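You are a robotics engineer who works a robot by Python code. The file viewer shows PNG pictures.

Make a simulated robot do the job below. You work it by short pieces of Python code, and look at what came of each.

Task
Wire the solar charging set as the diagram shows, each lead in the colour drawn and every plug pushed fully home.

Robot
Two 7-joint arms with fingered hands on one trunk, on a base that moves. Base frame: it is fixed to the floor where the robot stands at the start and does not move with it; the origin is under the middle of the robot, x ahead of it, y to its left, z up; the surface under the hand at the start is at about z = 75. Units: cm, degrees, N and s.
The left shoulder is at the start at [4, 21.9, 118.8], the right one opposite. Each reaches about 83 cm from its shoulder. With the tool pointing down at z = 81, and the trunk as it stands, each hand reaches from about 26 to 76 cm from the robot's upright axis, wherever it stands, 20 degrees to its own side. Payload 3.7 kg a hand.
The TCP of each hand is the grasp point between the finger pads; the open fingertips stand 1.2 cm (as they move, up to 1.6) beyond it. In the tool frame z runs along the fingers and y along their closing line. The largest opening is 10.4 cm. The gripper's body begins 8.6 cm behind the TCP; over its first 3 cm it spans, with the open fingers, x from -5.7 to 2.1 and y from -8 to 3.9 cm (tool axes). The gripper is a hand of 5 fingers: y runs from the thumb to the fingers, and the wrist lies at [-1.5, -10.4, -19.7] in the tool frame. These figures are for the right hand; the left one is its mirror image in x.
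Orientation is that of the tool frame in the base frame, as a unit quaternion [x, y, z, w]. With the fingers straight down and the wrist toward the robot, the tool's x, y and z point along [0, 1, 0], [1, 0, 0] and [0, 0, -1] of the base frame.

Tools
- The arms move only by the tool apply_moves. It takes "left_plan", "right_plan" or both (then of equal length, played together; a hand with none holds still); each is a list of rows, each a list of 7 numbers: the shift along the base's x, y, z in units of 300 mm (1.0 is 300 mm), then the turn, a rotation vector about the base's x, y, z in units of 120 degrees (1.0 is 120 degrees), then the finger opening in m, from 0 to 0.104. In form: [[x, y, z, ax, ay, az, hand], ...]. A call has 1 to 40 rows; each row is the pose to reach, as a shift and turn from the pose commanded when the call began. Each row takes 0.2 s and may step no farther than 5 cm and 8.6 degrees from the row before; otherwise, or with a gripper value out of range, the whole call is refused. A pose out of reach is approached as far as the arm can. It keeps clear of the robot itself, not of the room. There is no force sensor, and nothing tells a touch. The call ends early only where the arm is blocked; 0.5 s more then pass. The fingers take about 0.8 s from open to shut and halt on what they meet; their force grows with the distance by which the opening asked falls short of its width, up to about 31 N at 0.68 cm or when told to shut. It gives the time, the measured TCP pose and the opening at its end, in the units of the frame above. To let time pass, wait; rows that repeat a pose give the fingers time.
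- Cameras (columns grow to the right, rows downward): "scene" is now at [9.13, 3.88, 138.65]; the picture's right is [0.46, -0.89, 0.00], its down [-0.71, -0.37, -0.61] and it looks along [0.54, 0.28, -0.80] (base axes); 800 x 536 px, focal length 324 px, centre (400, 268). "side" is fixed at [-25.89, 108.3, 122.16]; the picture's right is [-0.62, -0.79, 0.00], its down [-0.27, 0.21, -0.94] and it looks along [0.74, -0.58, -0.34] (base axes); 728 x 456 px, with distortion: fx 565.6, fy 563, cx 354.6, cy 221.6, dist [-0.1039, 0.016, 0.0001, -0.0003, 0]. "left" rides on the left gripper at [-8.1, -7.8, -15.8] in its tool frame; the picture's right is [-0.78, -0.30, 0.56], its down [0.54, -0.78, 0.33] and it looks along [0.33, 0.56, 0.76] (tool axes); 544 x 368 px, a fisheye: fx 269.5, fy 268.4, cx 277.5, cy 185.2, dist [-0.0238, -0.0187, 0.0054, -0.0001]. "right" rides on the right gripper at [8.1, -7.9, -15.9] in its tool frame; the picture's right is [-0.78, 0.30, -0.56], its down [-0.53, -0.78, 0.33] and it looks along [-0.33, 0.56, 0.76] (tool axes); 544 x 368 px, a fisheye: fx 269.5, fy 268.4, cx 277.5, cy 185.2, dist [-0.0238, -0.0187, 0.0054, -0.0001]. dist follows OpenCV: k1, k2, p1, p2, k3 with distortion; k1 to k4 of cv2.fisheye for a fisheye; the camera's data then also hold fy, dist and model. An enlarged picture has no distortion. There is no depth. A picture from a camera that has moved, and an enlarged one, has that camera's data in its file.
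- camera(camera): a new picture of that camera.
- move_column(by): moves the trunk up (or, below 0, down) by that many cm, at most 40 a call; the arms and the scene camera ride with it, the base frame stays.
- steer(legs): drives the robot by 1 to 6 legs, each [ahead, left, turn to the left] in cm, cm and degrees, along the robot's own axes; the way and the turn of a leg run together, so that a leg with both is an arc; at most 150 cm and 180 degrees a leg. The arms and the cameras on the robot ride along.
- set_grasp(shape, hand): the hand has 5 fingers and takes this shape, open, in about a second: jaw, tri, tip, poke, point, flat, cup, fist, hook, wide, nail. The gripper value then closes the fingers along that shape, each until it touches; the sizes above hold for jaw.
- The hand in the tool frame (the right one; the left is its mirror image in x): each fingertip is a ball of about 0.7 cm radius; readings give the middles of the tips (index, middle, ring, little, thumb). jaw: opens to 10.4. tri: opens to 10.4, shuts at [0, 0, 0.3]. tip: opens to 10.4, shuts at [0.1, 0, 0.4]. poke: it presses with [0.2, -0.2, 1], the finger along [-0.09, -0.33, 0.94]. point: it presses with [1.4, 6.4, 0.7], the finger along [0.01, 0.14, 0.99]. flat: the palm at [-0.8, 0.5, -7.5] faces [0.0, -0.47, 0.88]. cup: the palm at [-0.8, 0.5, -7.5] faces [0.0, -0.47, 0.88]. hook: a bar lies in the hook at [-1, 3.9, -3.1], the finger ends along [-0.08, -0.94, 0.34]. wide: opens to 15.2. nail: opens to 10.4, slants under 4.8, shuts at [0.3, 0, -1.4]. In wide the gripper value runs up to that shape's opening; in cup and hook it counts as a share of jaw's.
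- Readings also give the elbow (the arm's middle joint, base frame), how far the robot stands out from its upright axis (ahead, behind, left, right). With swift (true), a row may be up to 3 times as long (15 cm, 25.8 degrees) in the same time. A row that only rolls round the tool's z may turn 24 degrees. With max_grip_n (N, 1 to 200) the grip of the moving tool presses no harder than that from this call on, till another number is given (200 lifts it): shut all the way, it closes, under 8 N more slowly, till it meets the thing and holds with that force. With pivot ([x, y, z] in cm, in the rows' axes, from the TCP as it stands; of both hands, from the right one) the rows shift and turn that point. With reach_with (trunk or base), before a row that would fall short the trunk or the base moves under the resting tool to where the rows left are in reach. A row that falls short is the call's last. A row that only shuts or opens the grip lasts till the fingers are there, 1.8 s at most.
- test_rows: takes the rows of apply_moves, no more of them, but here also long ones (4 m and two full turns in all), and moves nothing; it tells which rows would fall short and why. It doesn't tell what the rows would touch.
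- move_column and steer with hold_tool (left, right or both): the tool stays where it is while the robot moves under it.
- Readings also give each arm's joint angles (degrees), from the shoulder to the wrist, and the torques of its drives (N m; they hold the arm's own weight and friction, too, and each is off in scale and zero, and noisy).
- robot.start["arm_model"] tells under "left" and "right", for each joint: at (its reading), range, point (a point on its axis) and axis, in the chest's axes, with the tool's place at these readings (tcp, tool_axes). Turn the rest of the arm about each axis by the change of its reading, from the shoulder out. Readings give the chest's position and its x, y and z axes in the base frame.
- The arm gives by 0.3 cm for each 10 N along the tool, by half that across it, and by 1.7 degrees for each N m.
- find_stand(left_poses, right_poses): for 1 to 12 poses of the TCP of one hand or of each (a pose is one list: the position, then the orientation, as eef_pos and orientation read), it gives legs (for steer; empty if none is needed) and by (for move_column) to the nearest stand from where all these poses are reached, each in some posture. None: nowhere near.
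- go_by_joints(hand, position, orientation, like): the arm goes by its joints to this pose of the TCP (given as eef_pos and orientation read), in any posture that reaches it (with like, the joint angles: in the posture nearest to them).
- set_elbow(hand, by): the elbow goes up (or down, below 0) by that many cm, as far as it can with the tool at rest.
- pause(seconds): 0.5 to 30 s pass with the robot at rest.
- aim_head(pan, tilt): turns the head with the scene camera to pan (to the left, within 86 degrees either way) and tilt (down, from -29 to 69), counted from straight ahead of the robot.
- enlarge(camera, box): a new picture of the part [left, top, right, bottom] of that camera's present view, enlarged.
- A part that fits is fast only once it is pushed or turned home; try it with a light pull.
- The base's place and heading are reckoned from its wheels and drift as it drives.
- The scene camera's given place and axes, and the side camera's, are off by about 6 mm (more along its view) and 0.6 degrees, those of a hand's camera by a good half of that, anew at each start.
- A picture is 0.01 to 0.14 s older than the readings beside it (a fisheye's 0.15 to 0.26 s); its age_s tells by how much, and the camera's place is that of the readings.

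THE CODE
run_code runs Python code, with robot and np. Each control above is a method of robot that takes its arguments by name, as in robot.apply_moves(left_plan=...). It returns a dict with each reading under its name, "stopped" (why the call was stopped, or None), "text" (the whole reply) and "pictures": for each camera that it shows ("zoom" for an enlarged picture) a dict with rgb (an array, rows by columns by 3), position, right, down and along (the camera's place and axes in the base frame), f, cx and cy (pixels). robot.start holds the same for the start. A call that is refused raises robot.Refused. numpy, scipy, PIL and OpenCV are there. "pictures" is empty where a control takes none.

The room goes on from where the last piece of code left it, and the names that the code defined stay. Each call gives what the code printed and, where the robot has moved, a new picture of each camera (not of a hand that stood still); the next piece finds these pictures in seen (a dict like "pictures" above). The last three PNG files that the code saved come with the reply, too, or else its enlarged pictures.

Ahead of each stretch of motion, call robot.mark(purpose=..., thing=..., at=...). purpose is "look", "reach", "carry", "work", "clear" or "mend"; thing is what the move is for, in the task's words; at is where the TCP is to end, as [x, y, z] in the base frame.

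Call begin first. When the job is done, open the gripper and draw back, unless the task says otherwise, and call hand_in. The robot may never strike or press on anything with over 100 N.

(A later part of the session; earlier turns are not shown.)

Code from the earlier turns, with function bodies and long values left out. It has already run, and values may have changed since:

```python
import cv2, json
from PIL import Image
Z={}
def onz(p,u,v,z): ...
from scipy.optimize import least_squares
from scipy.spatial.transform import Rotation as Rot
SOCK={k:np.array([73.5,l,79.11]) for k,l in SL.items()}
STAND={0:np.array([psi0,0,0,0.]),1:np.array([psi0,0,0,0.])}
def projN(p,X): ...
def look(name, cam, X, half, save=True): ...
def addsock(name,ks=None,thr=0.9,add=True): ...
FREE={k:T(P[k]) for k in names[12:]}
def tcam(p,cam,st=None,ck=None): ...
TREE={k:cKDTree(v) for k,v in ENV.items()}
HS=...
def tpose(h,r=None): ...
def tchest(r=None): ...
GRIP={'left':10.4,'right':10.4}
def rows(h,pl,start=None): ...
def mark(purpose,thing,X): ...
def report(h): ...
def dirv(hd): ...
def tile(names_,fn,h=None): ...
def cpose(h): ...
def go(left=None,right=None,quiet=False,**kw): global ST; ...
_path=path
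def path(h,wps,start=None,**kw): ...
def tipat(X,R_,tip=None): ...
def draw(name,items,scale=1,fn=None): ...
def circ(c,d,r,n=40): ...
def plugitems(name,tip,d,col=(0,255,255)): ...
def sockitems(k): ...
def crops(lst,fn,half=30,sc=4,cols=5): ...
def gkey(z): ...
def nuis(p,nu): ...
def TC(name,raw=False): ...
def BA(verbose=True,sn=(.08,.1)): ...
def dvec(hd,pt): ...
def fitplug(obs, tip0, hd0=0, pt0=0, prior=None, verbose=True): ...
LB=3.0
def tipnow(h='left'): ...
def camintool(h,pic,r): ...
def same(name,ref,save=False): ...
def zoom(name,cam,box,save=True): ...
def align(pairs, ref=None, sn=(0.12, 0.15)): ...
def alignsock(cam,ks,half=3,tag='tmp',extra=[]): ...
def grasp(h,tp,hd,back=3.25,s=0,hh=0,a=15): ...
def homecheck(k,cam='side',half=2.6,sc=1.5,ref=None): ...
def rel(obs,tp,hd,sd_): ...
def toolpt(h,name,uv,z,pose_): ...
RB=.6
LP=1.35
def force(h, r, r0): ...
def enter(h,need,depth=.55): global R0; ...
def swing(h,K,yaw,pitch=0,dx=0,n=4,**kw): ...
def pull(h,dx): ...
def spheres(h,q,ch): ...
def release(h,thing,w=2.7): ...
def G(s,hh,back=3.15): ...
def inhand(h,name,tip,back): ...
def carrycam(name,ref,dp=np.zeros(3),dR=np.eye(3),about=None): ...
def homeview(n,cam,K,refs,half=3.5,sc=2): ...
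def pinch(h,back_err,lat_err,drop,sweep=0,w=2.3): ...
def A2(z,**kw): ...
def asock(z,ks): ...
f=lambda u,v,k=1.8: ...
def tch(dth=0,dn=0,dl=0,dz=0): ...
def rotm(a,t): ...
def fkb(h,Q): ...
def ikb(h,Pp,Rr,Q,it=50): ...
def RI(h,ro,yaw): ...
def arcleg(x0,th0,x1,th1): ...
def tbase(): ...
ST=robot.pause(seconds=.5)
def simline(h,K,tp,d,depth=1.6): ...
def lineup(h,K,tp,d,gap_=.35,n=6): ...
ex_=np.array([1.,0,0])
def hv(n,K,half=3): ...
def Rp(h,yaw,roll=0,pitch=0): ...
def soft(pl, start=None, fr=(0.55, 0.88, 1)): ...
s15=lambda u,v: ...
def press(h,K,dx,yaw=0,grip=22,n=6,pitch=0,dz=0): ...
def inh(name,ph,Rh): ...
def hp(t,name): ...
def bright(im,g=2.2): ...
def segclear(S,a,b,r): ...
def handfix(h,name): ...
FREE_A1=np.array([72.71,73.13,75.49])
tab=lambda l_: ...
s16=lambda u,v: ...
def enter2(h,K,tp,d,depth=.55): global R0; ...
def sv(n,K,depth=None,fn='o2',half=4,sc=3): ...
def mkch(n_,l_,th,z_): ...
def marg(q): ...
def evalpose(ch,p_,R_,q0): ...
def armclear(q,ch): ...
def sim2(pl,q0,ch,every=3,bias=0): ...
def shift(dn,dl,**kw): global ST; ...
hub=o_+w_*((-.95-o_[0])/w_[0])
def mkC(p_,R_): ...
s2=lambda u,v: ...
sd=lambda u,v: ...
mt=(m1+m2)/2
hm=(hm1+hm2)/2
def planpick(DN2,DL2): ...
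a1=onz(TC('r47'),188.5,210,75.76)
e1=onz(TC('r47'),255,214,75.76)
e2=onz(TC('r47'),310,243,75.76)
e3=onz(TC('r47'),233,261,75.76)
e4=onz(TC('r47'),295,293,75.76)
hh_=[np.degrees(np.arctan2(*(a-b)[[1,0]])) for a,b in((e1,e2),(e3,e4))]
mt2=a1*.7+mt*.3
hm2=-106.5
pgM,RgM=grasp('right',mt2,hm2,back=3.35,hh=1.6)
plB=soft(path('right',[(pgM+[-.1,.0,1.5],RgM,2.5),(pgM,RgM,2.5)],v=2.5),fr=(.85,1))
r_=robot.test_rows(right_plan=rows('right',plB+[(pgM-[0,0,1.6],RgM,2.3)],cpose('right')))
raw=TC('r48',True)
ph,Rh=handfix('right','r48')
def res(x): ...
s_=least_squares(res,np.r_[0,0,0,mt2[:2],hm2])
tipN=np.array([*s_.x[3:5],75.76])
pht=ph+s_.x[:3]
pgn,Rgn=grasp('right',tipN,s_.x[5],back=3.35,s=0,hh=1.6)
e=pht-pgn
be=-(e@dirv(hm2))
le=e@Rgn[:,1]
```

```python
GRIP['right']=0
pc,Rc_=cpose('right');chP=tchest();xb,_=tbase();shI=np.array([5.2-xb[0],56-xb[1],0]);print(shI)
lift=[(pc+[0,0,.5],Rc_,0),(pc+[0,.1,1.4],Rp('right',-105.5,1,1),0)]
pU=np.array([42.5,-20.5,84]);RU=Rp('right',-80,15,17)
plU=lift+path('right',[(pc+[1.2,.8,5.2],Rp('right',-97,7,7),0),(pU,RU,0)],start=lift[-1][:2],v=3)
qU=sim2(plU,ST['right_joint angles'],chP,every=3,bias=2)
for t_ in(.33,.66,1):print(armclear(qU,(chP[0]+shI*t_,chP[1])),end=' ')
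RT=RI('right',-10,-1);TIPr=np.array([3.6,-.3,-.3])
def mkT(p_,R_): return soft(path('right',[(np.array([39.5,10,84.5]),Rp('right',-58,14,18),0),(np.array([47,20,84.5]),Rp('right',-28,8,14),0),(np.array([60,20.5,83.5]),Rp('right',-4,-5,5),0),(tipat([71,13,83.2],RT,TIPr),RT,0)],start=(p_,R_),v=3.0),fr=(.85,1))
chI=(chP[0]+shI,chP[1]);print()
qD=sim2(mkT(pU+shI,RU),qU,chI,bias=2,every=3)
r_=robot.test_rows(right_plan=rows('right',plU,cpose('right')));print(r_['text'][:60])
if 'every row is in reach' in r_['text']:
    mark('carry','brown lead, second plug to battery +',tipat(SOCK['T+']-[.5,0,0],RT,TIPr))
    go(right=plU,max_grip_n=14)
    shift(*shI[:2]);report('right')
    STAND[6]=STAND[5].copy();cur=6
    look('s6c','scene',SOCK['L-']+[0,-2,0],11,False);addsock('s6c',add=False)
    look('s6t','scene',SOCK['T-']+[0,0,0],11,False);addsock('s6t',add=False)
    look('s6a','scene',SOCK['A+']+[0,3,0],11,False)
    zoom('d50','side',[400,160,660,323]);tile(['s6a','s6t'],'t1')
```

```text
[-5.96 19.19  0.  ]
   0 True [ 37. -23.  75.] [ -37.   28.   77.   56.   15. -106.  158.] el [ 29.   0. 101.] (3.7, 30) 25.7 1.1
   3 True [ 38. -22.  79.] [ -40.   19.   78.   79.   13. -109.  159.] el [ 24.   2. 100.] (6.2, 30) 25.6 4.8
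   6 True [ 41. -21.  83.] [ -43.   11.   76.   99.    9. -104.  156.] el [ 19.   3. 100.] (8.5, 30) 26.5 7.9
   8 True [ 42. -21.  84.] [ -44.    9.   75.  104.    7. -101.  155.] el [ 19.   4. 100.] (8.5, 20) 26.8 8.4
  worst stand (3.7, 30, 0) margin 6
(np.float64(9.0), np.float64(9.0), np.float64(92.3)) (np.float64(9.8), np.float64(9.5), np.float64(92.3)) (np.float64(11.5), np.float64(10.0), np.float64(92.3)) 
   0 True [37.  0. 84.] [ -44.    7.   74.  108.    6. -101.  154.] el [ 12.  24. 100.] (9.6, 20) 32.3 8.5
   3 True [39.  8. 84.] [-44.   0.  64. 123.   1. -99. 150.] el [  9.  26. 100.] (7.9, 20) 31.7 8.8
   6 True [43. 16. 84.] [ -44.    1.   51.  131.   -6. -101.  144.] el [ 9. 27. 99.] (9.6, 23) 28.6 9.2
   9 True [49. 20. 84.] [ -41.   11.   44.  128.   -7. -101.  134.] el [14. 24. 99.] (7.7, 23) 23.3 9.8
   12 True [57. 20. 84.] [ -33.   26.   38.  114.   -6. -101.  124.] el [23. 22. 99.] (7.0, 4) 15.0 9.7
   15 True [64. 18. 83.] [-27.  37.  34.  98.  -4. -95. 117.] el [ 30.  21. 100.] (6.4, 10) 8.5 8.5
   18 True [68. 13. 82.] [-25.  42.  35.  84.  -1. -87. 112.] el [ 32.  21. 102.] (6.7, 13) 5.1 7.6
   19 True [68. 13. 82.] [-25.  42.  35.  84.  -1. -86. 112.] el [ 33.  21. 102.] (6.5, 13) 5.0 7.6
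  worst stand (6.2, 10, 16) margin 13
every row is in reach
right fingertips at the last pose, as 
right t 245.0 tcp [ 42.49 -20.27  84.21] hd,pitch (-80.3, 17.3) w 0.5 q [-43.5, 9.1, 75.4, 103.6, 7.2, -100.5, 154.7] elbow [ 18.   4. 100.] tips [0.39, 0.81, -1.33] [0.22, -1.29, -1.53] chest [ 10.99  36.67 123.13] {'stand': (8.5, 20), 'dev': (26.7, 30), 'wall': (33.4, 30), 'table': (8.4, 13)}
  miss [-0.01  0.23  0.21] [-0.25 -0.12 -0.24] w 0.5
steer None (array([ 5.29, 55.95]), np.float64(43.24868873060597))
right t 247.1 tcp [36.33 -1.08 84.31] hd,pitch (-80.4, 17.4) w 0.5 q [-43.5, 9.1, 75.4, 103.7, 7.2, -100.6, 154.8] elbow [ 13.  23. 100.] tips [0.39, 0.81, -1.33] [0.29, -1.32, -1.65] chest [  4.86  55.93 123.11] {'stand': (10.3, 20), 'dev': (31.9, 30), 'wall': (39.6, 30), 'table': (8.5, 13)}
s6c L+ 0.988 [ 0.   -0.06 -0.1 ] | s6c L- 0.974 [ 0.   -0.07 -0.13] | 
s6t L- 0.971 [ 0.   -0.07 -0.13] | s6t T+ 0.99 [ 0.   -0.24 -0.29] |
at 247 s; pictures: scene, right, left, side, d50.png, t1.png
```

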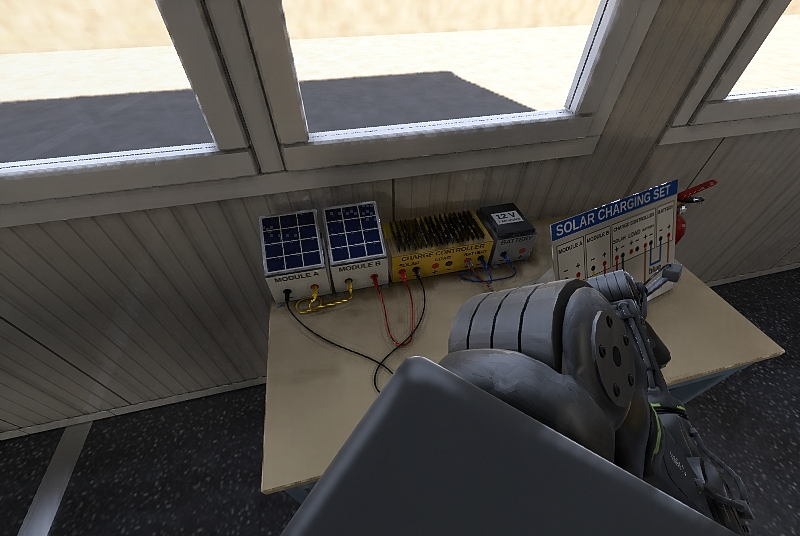

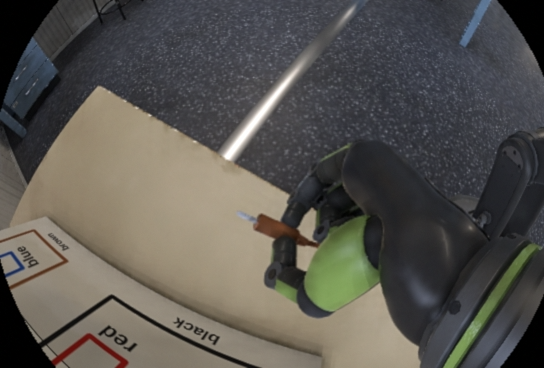

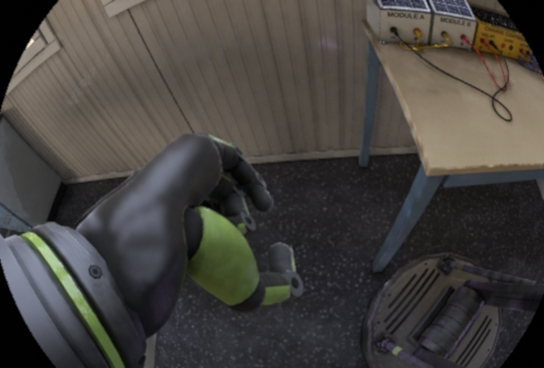

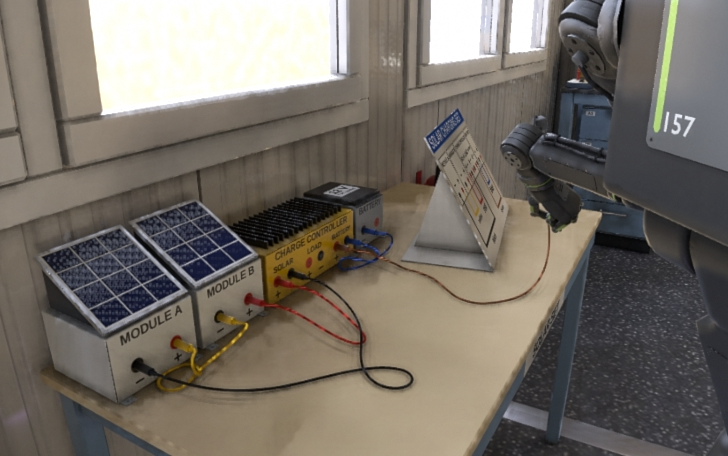

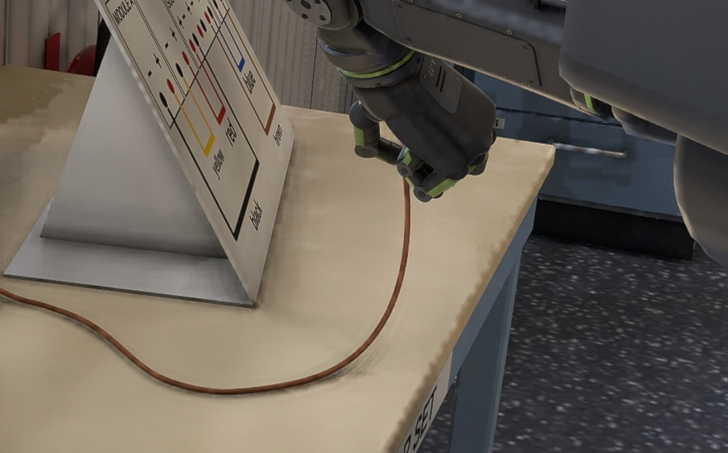

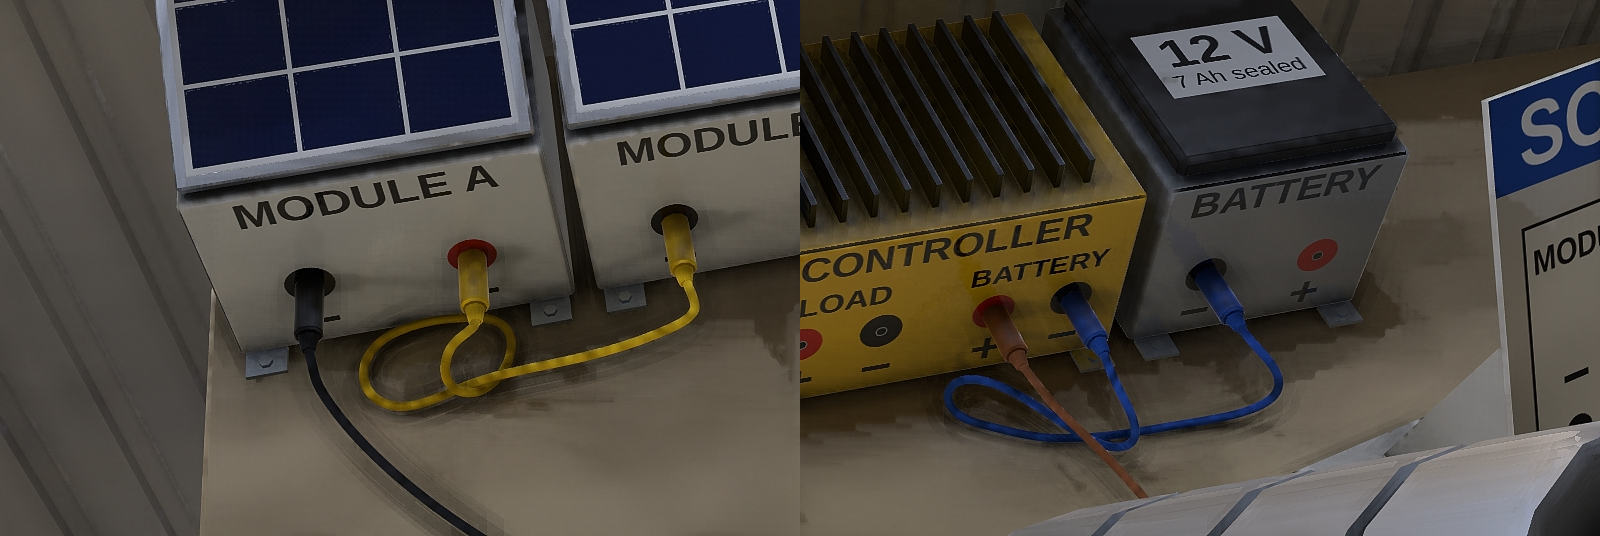

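```python
obs=asock('s6c',['L+','L-'])+asock('s6t',['T+'])+A2('s6a',bA2=(549.5,309.5),bB1=(625,295))+[('s6a',FREE_A1,np.array([265.5,362]))]+A2('s6t',bT2=(1342-800,314))
def res(x):
    r=[]
    for z_,X,uv in obs:
        p_=tcam(Z[z_],'scene',np.r_[x[:3],STAND[6][3]+x[3]]);r+=list((projN(p_,X)[0]-uv)*np.linalg.norm(X-p_['position'])/p_['f']/.03)
    return np.r_[r,x[3]/.06]
s_=least_squares(res,np.r_[STAND[6][:3],0]);print(STAND[6],s_.x,s_.fun.round(1))
STAND[6][:3]=s_.x[:3]
plT=mkT(*cpose('right'))
qD=sim2(plT,ST['right_joint angles'],tchest(),bias=2,every=6)
r_=robot.test_rows(right_plan=rows('right',plT,cpose('right')));print(r_['text'][:60])
if 'every row is in reach' in r_['text'] and np.abs(s_.fun).max()<5:
    go(right=plT,max_grip_n=14)
    look('r51','right',[70.5,9,80],8);look('d51','side',[69,9,81.5],6)
```

```text
L+ 0.99 L- 0.97 T+ 0.99 [19.55  1.18  0.17  0.12] [19.16  1.49 -0.31  0.04] [ 0.   1.3  0.   1.3  0.2  1.6  0.8  0.1 -0.9  1.9 -0.5 -2.3  0.3 -3.9  0.7]
   0 True [37.  0. 84.] [ -43.    7.   74.  109.    6. -101.  154.] el [ 12.  24. 100.] (9.7, 20) 32.4 8.7
   6 True [43. 16. 84.] [ -43.    1.   50.  131.   -7. -101.  144.] el [ 9. 26. 99.] (9.6, 23) 28.6 9.2
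   12 True [57. 20. 84.] [ -33.   27.   37.  114.   -6. -101.  124.] el [24. 22. 99.] (7.0, 4) 15.0 9.7
   18 True [68. 13. 82.] [-25.  42.  35.  84.  -1. -87. 112.] el [ 32.  21. 102.] (6.7, 13) 5.1 7.6
   19 True [68. 13. 82.] [-24.  42.  35.  83.  -1. -87. 112.] el [ 33.  21. 102.] (6.5, 13) 5.0 7.6
  worst stand (6.1, 10, 16) margin 12
every row is in reach
right fingertips at the last pose, as 
right t 252.0 tcp [67.47 12.21 81.93] hd,pitch (-1.1, 0.2) w 0.5 q [-27.5, 44.6, 33.7, 83.2, 2.0, -85.9, 115.1] elbow [ 33.  20. 103.] tips [0.39, 0.81, -1.33] [0.38, -1.32, -1.64] chest [  4.96  55.45 123.15] {'stand': (6.0, 13), 'dev': (5.1, 20), 'wall': (9.9, 25), 'table': (7.3, 20)}
  miss [-0.13 -0.34 -0.11] [ 0.08 -0.07 -0.12] w 0.5
at 252 s; pictures: scene, right, side, r51.png, d51.png
```

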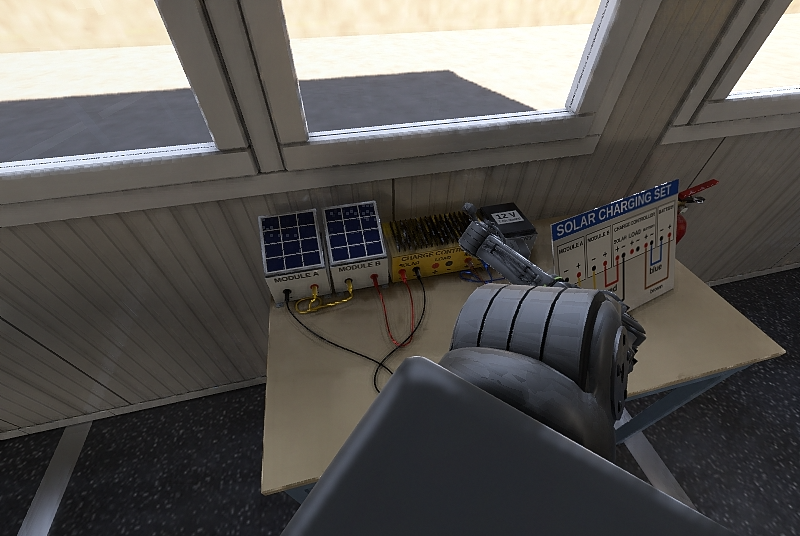

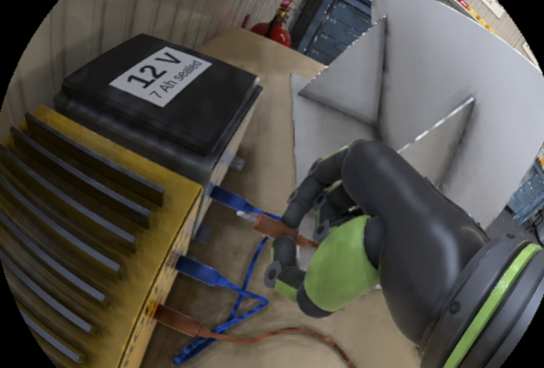

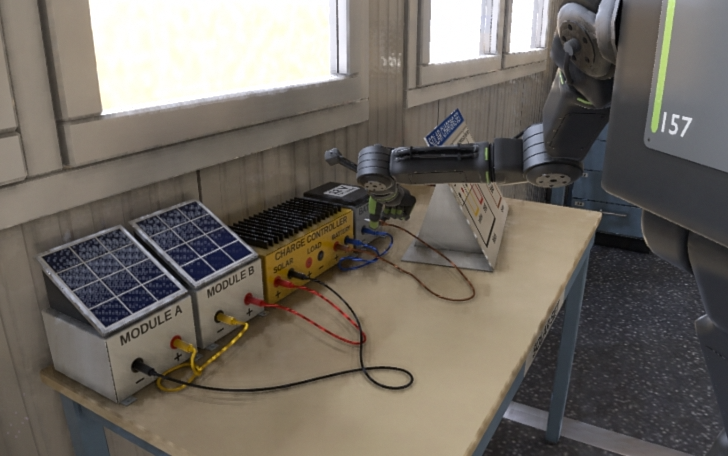

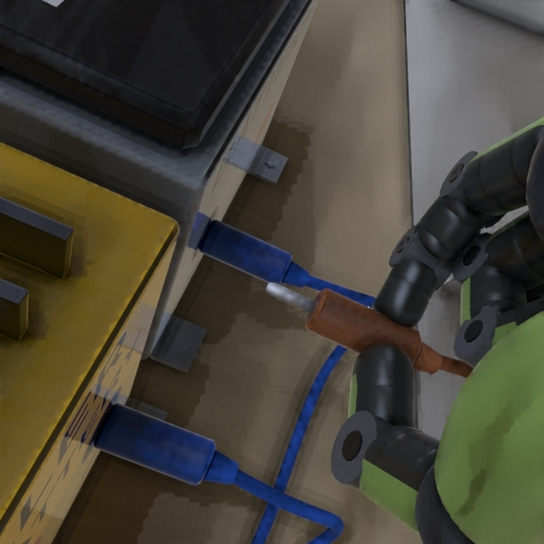

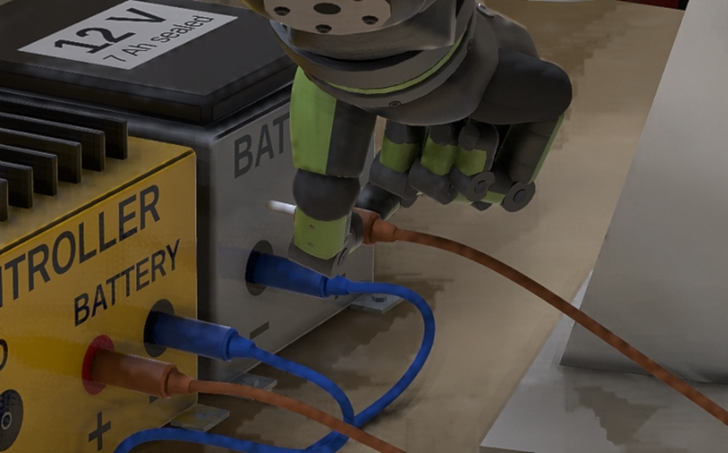

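```python
look('r51p','right',[68.7,12.6,83.1],3.6,False);look('d51p','side',[69,12.6,83],3,False)
print(projN(TC('r51'),np.array([FREE['bT2'],FREE['bT1'],FREE['bC2']])))
crops([('r51',270,163),('r51',180,345),('r51',287,270),('r51',210,462),('d51p',200,195),('d51p',400,228)],'t1',half=35,sc=5,cols=3)
Image.fromarray(np.hstack([bright(cv2.resize(Z['r51p']['rgb'],None,fx=1.5,fy=1.5,interpolation=cv2.INTER_CUBIC)),bright(cv2.resize(Z['d51p']['rgb'],None,fx=3,fy=3,interpolation=cv2.INTER_CUBIC)[300:1116,600:1700])])).save('t2.png')
zoom('r51f','right',[250,10,520,280],False)
edge=np.array([[63.5,3.6,75.4],[58.4,2.5,89.9],[56.9,2.2,94.2]]);cardE=np.array([[44,7.9,75.4],[58.65,11,101.7],[67.7,-29.7,101.7]])
look('d51s','side',[58,7,88],17,False)
Image.fromarray(np.hstack([draw('r51f',[(edge,(0,255,0)),(cardE,(255,0,255))],1.25),draw('d51s',[(edge,(0,255,0)),(cardE,(255,0,255))],1.5)[:680]])).save('t3.png')
```

```text
[[270.96 164.6 ]
 [183.15 343.26]
 [139.88 431.3 ]]
at 252 s; pictures: t1.png, t2.png, t3.png
```

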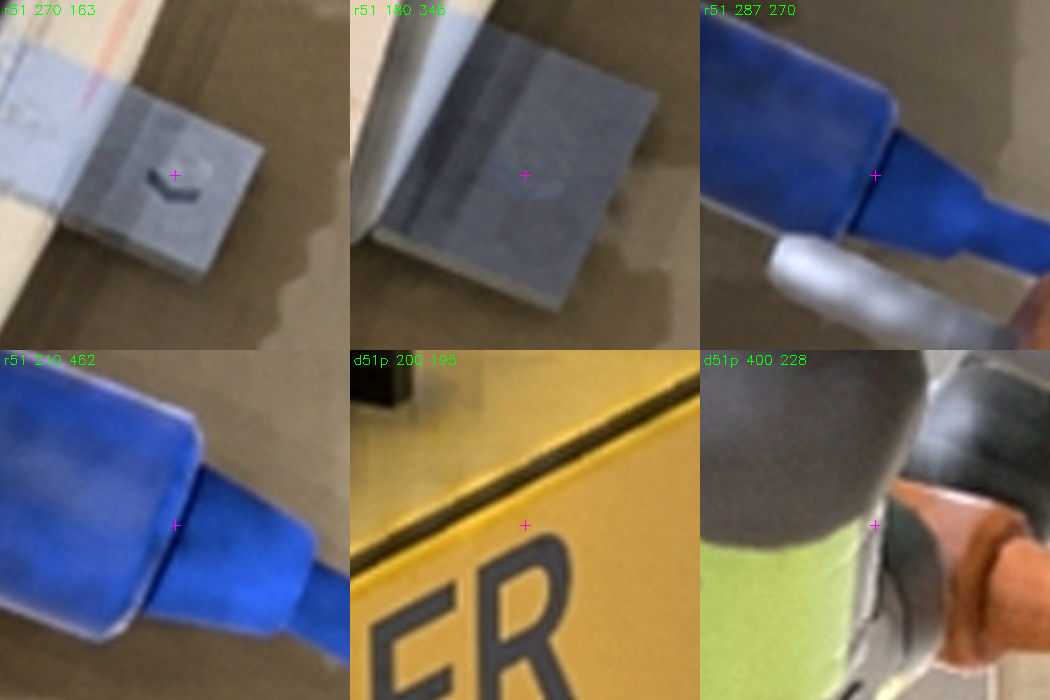

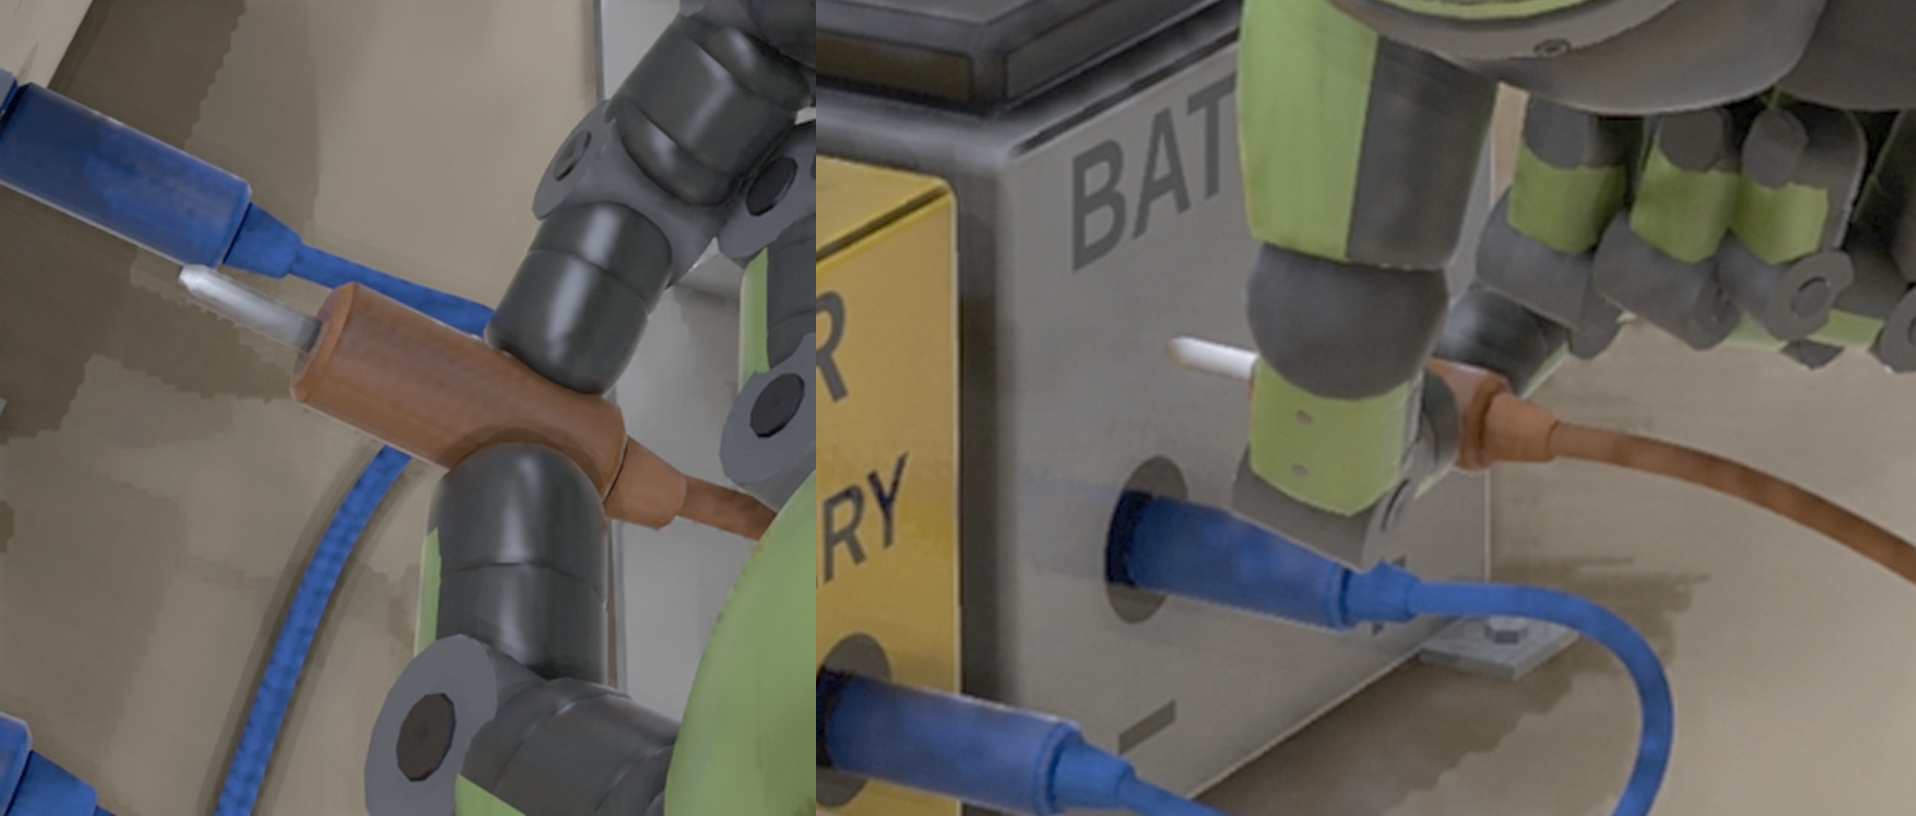

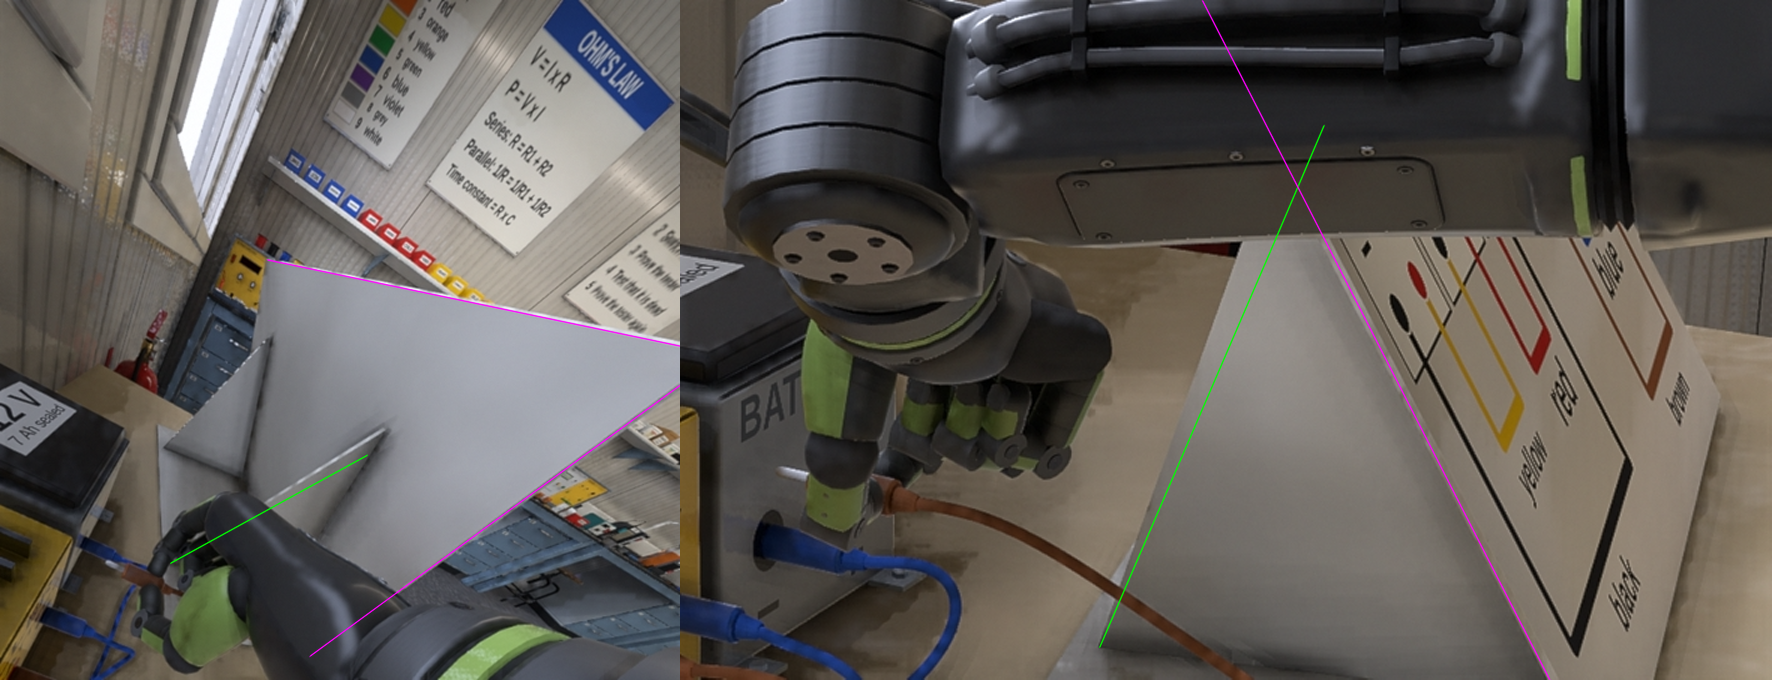

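```python
import inspect
print(FREE.keys(), LP, LB, RB)
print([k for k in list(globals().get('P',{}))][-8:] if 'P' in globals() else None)
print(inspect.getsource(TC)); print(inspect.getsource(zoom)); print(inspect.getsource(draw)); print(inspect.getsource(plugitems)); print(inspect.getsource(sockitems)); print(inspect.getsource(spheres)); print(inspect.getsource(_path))
for n_,X in [('bT2',FREE['bT2']),('T2a',[72.09,.83-.92,75.29]),('T2b',[72.09,.83+.92,75.29]),('T1a',[72.09,10.96-.92,75.29]),('T1b',[72.09,10.96+.92,75.29])]:
    print(n_,projN(TC('r51',True),np.array(X))[0], projN(TC('r51'),np.array(X))[0])
```

```text
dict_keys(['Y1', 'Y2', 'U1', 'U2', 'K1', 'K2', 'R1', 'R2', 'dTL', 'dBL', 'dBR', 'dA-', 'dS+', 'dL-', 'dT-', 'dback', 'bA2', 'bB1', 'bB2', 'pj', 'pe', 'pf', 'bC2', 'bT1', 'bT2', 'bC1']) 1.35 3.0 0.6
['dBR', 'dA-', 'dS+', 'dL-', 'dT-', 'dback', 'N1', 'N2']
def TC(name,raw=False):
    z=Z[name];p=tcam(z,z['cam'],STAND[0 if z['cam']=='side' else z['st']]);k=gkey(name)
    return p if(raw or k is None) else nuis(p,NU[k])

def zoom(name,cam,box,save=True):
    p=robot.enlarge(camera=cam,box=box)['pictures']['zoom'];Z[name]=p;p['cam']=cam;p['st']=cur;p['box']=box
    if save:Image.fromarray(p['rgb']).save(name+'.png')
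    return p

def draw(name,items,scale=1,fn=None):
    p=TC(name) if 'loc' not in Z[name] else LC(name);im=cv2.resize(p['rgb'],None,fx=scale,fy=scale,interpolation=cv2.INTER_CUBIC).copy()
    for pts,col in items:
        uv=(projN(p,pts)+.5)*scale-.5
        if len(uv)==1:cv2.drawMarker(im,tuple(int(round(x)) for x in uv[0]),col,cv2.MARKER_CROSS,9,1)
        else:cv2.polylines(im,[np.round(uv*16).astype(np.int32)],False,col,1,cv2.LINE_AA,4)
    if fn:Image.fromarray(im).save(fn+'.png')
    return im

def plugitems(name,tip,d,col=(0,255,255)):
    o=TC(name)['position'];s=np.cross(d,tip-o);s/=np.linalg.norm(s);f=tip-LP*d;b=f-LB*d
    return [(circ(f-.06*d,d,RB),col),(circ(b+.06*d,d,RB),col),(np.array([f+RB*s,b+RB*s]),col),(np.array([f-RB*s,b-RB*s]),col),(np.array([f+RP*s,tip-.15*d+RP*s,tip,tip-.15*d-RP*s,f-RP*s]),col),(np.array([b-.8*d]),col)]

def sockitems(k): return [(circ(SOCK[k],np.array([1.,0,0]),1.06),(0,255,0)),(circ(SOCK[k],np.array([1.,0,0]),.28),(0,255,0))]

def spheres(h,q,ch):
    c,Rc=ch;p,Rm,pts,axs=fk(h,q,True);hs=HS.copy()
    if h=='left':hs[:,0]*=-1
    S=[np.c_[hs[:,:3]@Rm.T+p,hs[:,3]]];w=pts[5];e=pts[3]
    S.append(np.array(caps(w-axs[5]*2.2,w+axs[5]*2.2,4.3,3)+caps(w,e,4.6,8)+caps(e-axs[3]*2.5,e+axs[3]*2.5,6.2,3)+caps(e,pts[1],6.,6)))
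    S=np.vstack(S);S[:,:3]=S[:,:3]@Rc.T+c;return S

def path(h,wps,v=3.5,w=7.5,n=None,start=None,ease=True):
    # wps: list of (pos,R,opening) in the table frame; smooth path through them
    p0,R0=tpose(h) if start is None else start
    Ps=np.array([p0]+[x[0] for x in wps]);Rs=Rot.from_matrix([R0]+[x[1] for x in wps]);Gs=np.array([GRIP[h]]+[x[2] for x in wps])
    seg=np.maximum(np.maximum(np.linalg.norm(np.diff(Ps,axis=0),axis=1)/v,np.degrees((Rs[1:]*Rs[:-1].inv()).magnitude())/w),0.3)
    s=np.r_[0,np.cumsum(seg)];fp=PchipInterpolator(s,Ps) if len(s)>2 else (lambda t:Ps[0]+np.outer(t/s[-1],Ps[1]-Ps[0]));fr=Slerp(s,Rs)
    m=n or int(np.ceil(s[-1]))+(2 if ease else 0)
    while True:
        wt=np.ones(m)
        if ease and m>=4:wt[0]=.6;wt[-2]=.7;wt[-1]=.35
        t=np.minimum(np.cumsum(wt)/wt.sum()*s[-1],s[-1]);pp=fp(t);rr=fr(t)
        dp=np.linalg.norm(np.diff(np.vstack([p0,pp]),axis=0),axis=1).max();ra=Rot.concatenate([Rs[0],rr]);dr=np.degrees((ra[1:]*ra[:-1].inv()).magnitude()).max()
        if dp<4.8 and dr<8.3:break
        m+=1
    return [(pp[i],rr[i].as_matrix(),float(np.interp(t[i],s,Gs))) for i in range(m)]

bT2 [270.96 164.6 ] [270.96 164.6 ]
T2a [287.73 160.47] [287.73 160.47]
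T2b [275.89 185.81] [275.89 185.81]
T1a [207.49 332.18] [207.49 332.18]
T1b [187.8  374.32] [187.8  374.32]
at 252 s; pictures: none, as the robot has not moved
```

```python
align([('r51',FREE['bT2'],np.array([270.8,162.4])),('r51',np.array([72.09,.83-.92,75.29]),np.array([287.6,158.])),('r51',np.array([72.09,.83+.92,75.29]),np.array([276,181.])),('r51',np.array([72.09,10.96-.92,75.29]),np.array([206.4,328.6])),('r51',np.array([72.09,10.96+.92,75.29]),np.array([187,369.5]))])
print(gkey('r51'),gkey('r51p'),gkey('d51p'))
dp=lambda x,y:((x-816+600)/3,(y+300)/3)
obs=[('r51p','pt',0,*s15(181,274))]+[('r51p','e',RB,*s15(*p_)) for p_ in[(362,283),(480,335),(608,397),(302,403),(440,466)]]+[('d51p','pt',0,*dp(1167,347)),('d51p','e',RB,*dp(1498,375)),('d51p','e',RB,*dp(1468,470)),('d51p','pt',5.15,*dp(1556,440))]
tp,d=fitplug(obs,np.array([71,12.7,83.1]),0,0)
p,R_=tpose('right');print(p,R_.T@(tp-p),R_.T@d)
a=draw('r51p',plugitems('r51p',tp,d),1.5);b=draw('d51p',plugitems('d51p',tp,d),1.5)
Image.fromarray(bright(a)).save('o1.png');Image.fromarray(bright(b)).save('o2.png')
```

```text
align r51 [-0.1   0.09 -0.04  0.06  0.04  0.13] res 0.077
('right', 6, (np.float64(58.48), np.float64(44.87), np.float64(97.73))) ('right', 6, (np.float64(58.48), np.float64(44.87), np.float64(97.73))) None
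tip [71.01 12.72 83.24] hd,pitch [0.95 2.77] rscale 1.008 +- [0.02 0.03 0.03 0.65 0.52] maxres 1.3
[67.47 12.21 81.93] [ 3.78 -0.35 -0.41] [ 0.98 -0.03  0.21]
at 252 s; pictures: o1.png, o2.png
```

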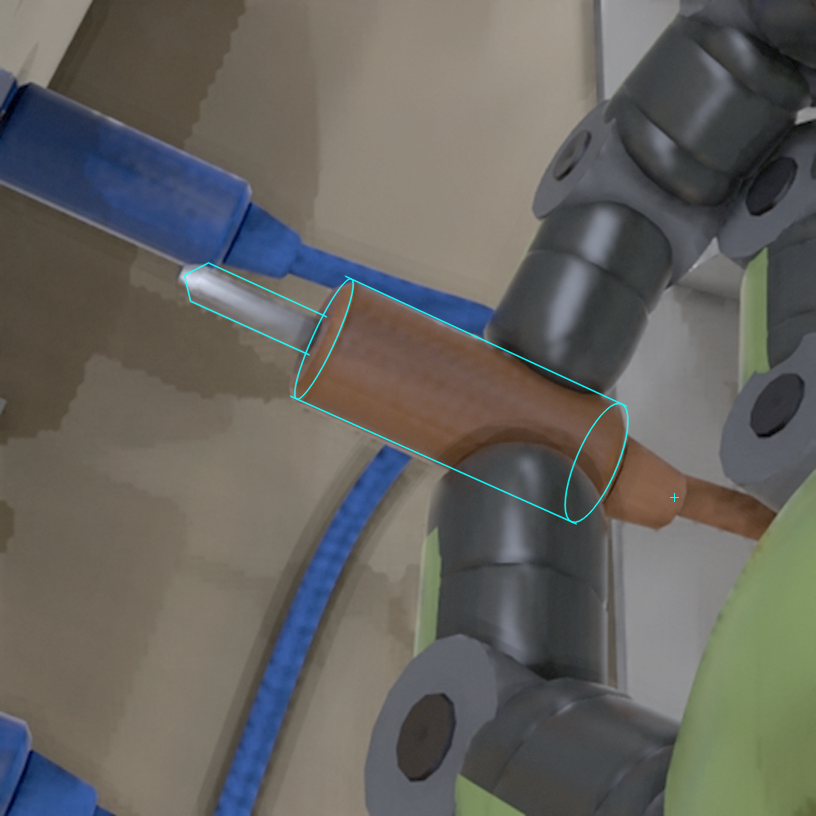

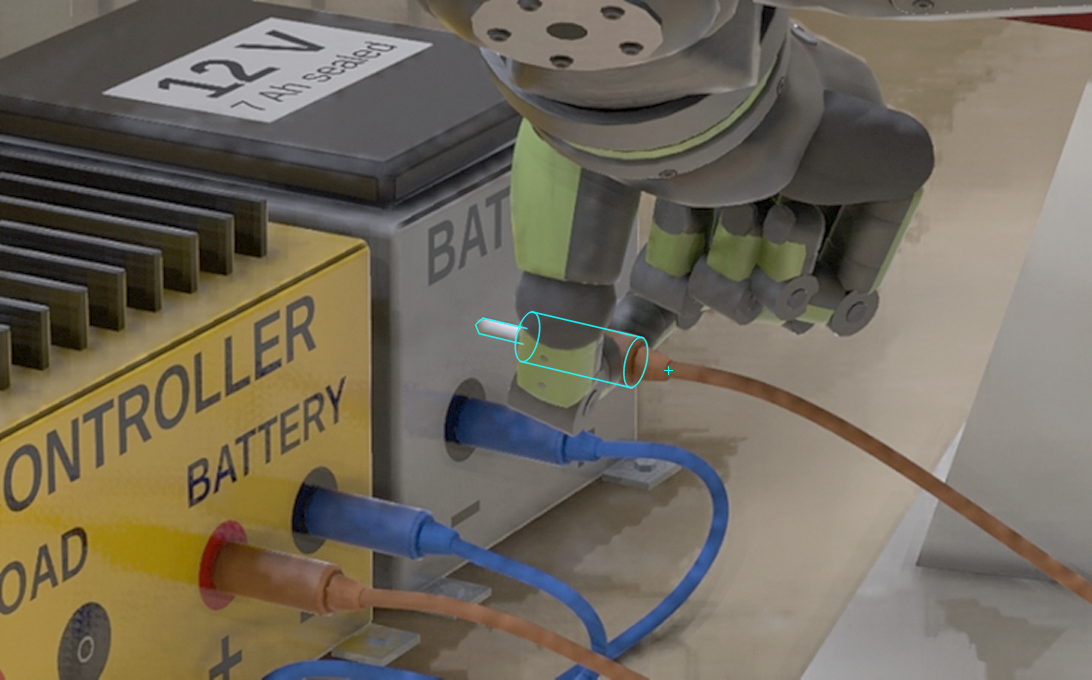

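```python
from scipy.spatial import cKDTree
pts0=TREE['stand'].data.copy();print(pts0.shape)
# add the measured rib back edge
edge=np.array([[63.7,3.6,75.4],[61.1,2.95,84],[59.55,2.5,89.9],[58.1,2.5,95]])
ee=np.vstack([np.linspace(edge[i],edge[i+1],60) for i in range(3)])
TREE['stand0']=TREE['stand'];TREE['stand']=cKDTree(np.vstack([pts0,ee,ee+[0,.3,0],ee-[0,.3,0]]));S0=TREE.pop('stand0')
TIPr=R_.T@(tp-p);Dr=R_.T@d
ax=np.cross(d,ex_);ax*=np.arcsin(np.linalg.norm(ax))/np.linalg.norm(ax);dR=Rot.from_rotvec(ax).as_matrix()
pc,Rc_=cpose('right');tipc=Rc_.T@(tp-pc);RF=dR@Rc_
print(np.degrees(ax),tipc)
ch=tchest(ST);q0=ST['right_joint angles'];print(q0)
def plan(RF,gap=.5):
    wp=[((72.5,8,83.1),),((72.9,4.2,82.3),),((72.95,3.0,80.4),),(SOCK['T+']-[gap,0,0],)]
    return soft(path('right',[(tipat(w[0],RF,tipc),RF,0) for w in wp],v=2.6),fr=(.85,1))
pl=plan(RF)
for p_,r_,g_ in pl:print((p_+r_@tipc).round(2))
q=sim2(pl,q0,ch,1);print(armclear(q,ch))
look('d52s','side',np.array([64,5,86.]),16);zoom('s52','scene',[0,0,800,536]) if False else None
```

```text
(3708, 3)
[ 0.    2.77 -0.95] [ 3.62 -0.02 -0.29]
[-27.5, 44.6, 33.7, 83.2, 2.0, -85.9, 115.1]
[71.53 11.46 83.21]
[72.21  9.35 83.15]
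[72.61  7.19 83.06]
[72.85  4.94 82.6 ]
[72.93  3.37 81.39]
[72.97  2.93 79.89]
[73.    2.9  79.23]
[73.    2.89 79.11]
   0 True [68. 11. 82.] [-27.  46.  34.  81.   3. -85. 114.] el [ 34.  20. 103.] (5.0, 13) 4.5 7.6
   1 True [69.  9. 82.] [-26.  48.  34.  76.   4. -83. 112.] el [ 34.  19. 104.] (3.5, 13) 3.7 7.6
   2 True [69.  7. 82.] [-26.  49.  35.  71.   6. -80. 110.] el [ 35.  19. 105.] (2.3, 13) 3.3 7.6
   3 True [69.  5. 82.] [-26.  50.  36.  66.   6. -76. 108.] el [ 35.  19. 105.] (1.9, 10) 3.1 7.1
   4 True [69.  3. 80.] [-24.  51.  35.  61.   6. -71. 108.] el [ 36.  19. 105.] (1.7, 10) 3.0 5.9
   5 True [69.  3. 79.] [-22.  51.  33.  57.   6. -68. 108.] el [ 36.  20. 105.] (1.5, 9) 3.0 4.4
   6 True [70.  3. 78.] [-21.  50.  32.  55.   5. -67. 108.] el [ 37.  20. 104.] (1.4, 9) 2.9 3.8
   7 True [70.  3. 78.] [-21.  50.  31.  55.   5. -67. 108.] el [ 37.  20. 104.] (1.4, 9) 2.9 3.6
  worst stand (1.4, 9, 6) margin 30
(np.float64(2.4), np.float64(1.4), np.float64(89.0))
at 252 s; pictures: d52s.png
```

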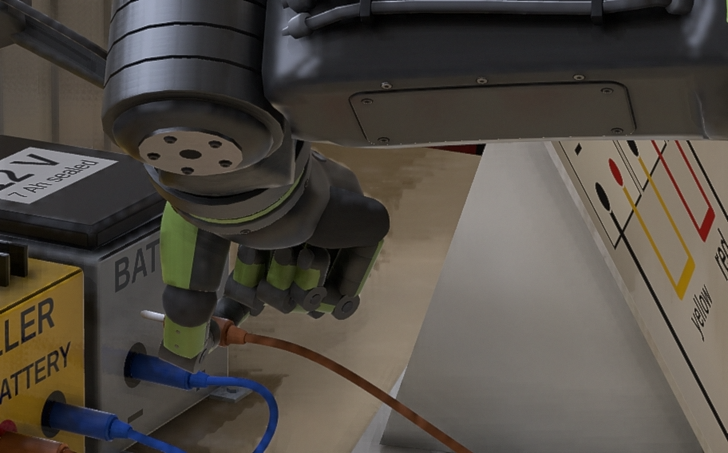

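```python
print(HS.round(1))
bp=np.linspace([73.5,8.9,79.11],[68.5,8.9,79.11],30)
def bluecl(pl):
    for p_,r_,g_ in pl:
        S=HS[:,:3]@r_.T+p_;dd=np.linalg.norm(S[:,None]-bp[None],axis=2).min(1)-HS[:,3]-.6
        print((p_+r_@tipc).round(1),dd.min().round(2),dd.argmin())
bluecl(pl)
print(ST['right_fingertips'])
```

```text
[[ -1.5  -7.2 -15.3   4.5]
 [ -1.5  -5.5 -13.    4.5]
 [ -1.5  -4.5 -11.5   3.2]
 [ -1.5  -1.5  -9.8   3.2]
 [ -1.5   1.5  -8.    3.2]
 [  1.   -2.  -10.    1.5]
 [  1.    0.2  -8.8   1.5]
 [  1.    2.5  -7.5   1.5]
 [ -4.3  -3.  -10.    1.6]
 [ -4.3   0.   -9.    1.6]
 [ -4.3   3.   -8.    1.6]
 [ -4.6   3.   -8.    1.1]
 [ -4.6   3.   -6.3   1.1]
 [ -4.6   3.   -4.6   1.1]
 [ -1.    2.   -3.4   1.1]
 [ -2.5   1.8  -4.    1.1]
 [ -4.    1.5  -4.6   1.1]
 [  0.   -3.5  -9.    1.6]
 [  0.   -3.5  -7.    1.6]
 [  0.   -3.5  -5.    1.6]
 [  0.   -3.5  -3.    1.6]
 [  0.6   3.   -7.    1.1]
 [  0.4   3.1  -4.8   1.1]
 [  0.3   3.2  -2.5   1.1]
 [  8.4  -8.5 -16.7   2.5]
 [  9.   -9.6 -18.2   2.5]
 [  8.   -9.5 -18.    1.3]
 [  5.7  -9.5 -18.    1.3]
 [  3.3  -9.5 -18.    1.3]
 [  1.   -9.5 -18.    1.3]]
[71.5 11.5 83.2] 4.32 23
[72.2  9.4 83.1] 4.57 20
[72.6  7.2 83.1] 3.42 20
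[72.8  4.9 82.6] 2.53 20
[72.9  3.4 81.4] 1.69 20
[73.   2.9 79.9] 0.72 20
[73.   2.9 79.2] 0.34 20
[73.   2.9 79.1] 0.28 20
[[0.39, 0.81, -1.33], [-0.81, -0.37, -5.89], [-2.45, -0.43, -6.59], [-3.63, -0.6, -7.01], [0.38, -1.32, -1.64]]
at 252 s; pictures: none, as the robot has not moved
```

```python
mark('carry','brown lead, second plug, to the battery + socket',pl[-1][0])
go(right=pl,max_grip_n=14)
look('d53p','side',SOCK['T+']-[2,0,0],4,False);look('d53s','side',np.array([66,5,83.]),11,False)
look('r53p','right',SOCK['T+']-[1.8,0,0],3.2,False);look('r53','right',SOCK['T+']+[-2,2,-1.5],8,False)
tg=SOCK['T+']-[.5,0,0]
Image.fromarray(bright(draw('r53p',plugitems('r53p',tg,ex_)+sockitems('T+'),1.5))).save('o1.png')
Image.fromarray(np.vstack([bright(draw('d53p',plugitems('d53p',tg,ex_)+sockitems('T+'),1.5)),bright(draw('d53s',[],1.5))])).save('o2.png')
Image.fromarray(bright(draw('r53',[],1.5))).save('o3.png')
```

```text
right t 254.1 tcp [69.43  2.43 77.98] hd,pitch (-2.0, -2.9) w 0.49 q [-20.0, 50.5, 31.7, 53.1, 4.9, -66.2, 107.7] elbow [ 36.  21. 104.] tips [0.39, 0.81, -1.33] [0.28, -1.32, -1.53] chest [  4.98  55.42 123.12] {'stand': (1.1, 9), 'dev': (3.0, 20), 'wall': (7.0, 25), 'table': (3.4, 20)}
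  miss [-0.1  -0.35 -0.1 ] [ 0.02  0.27 -0.1 ] w 0.49
at 254 s; pictures: scene, right, side, o1.png, o2.png, o3.png
```

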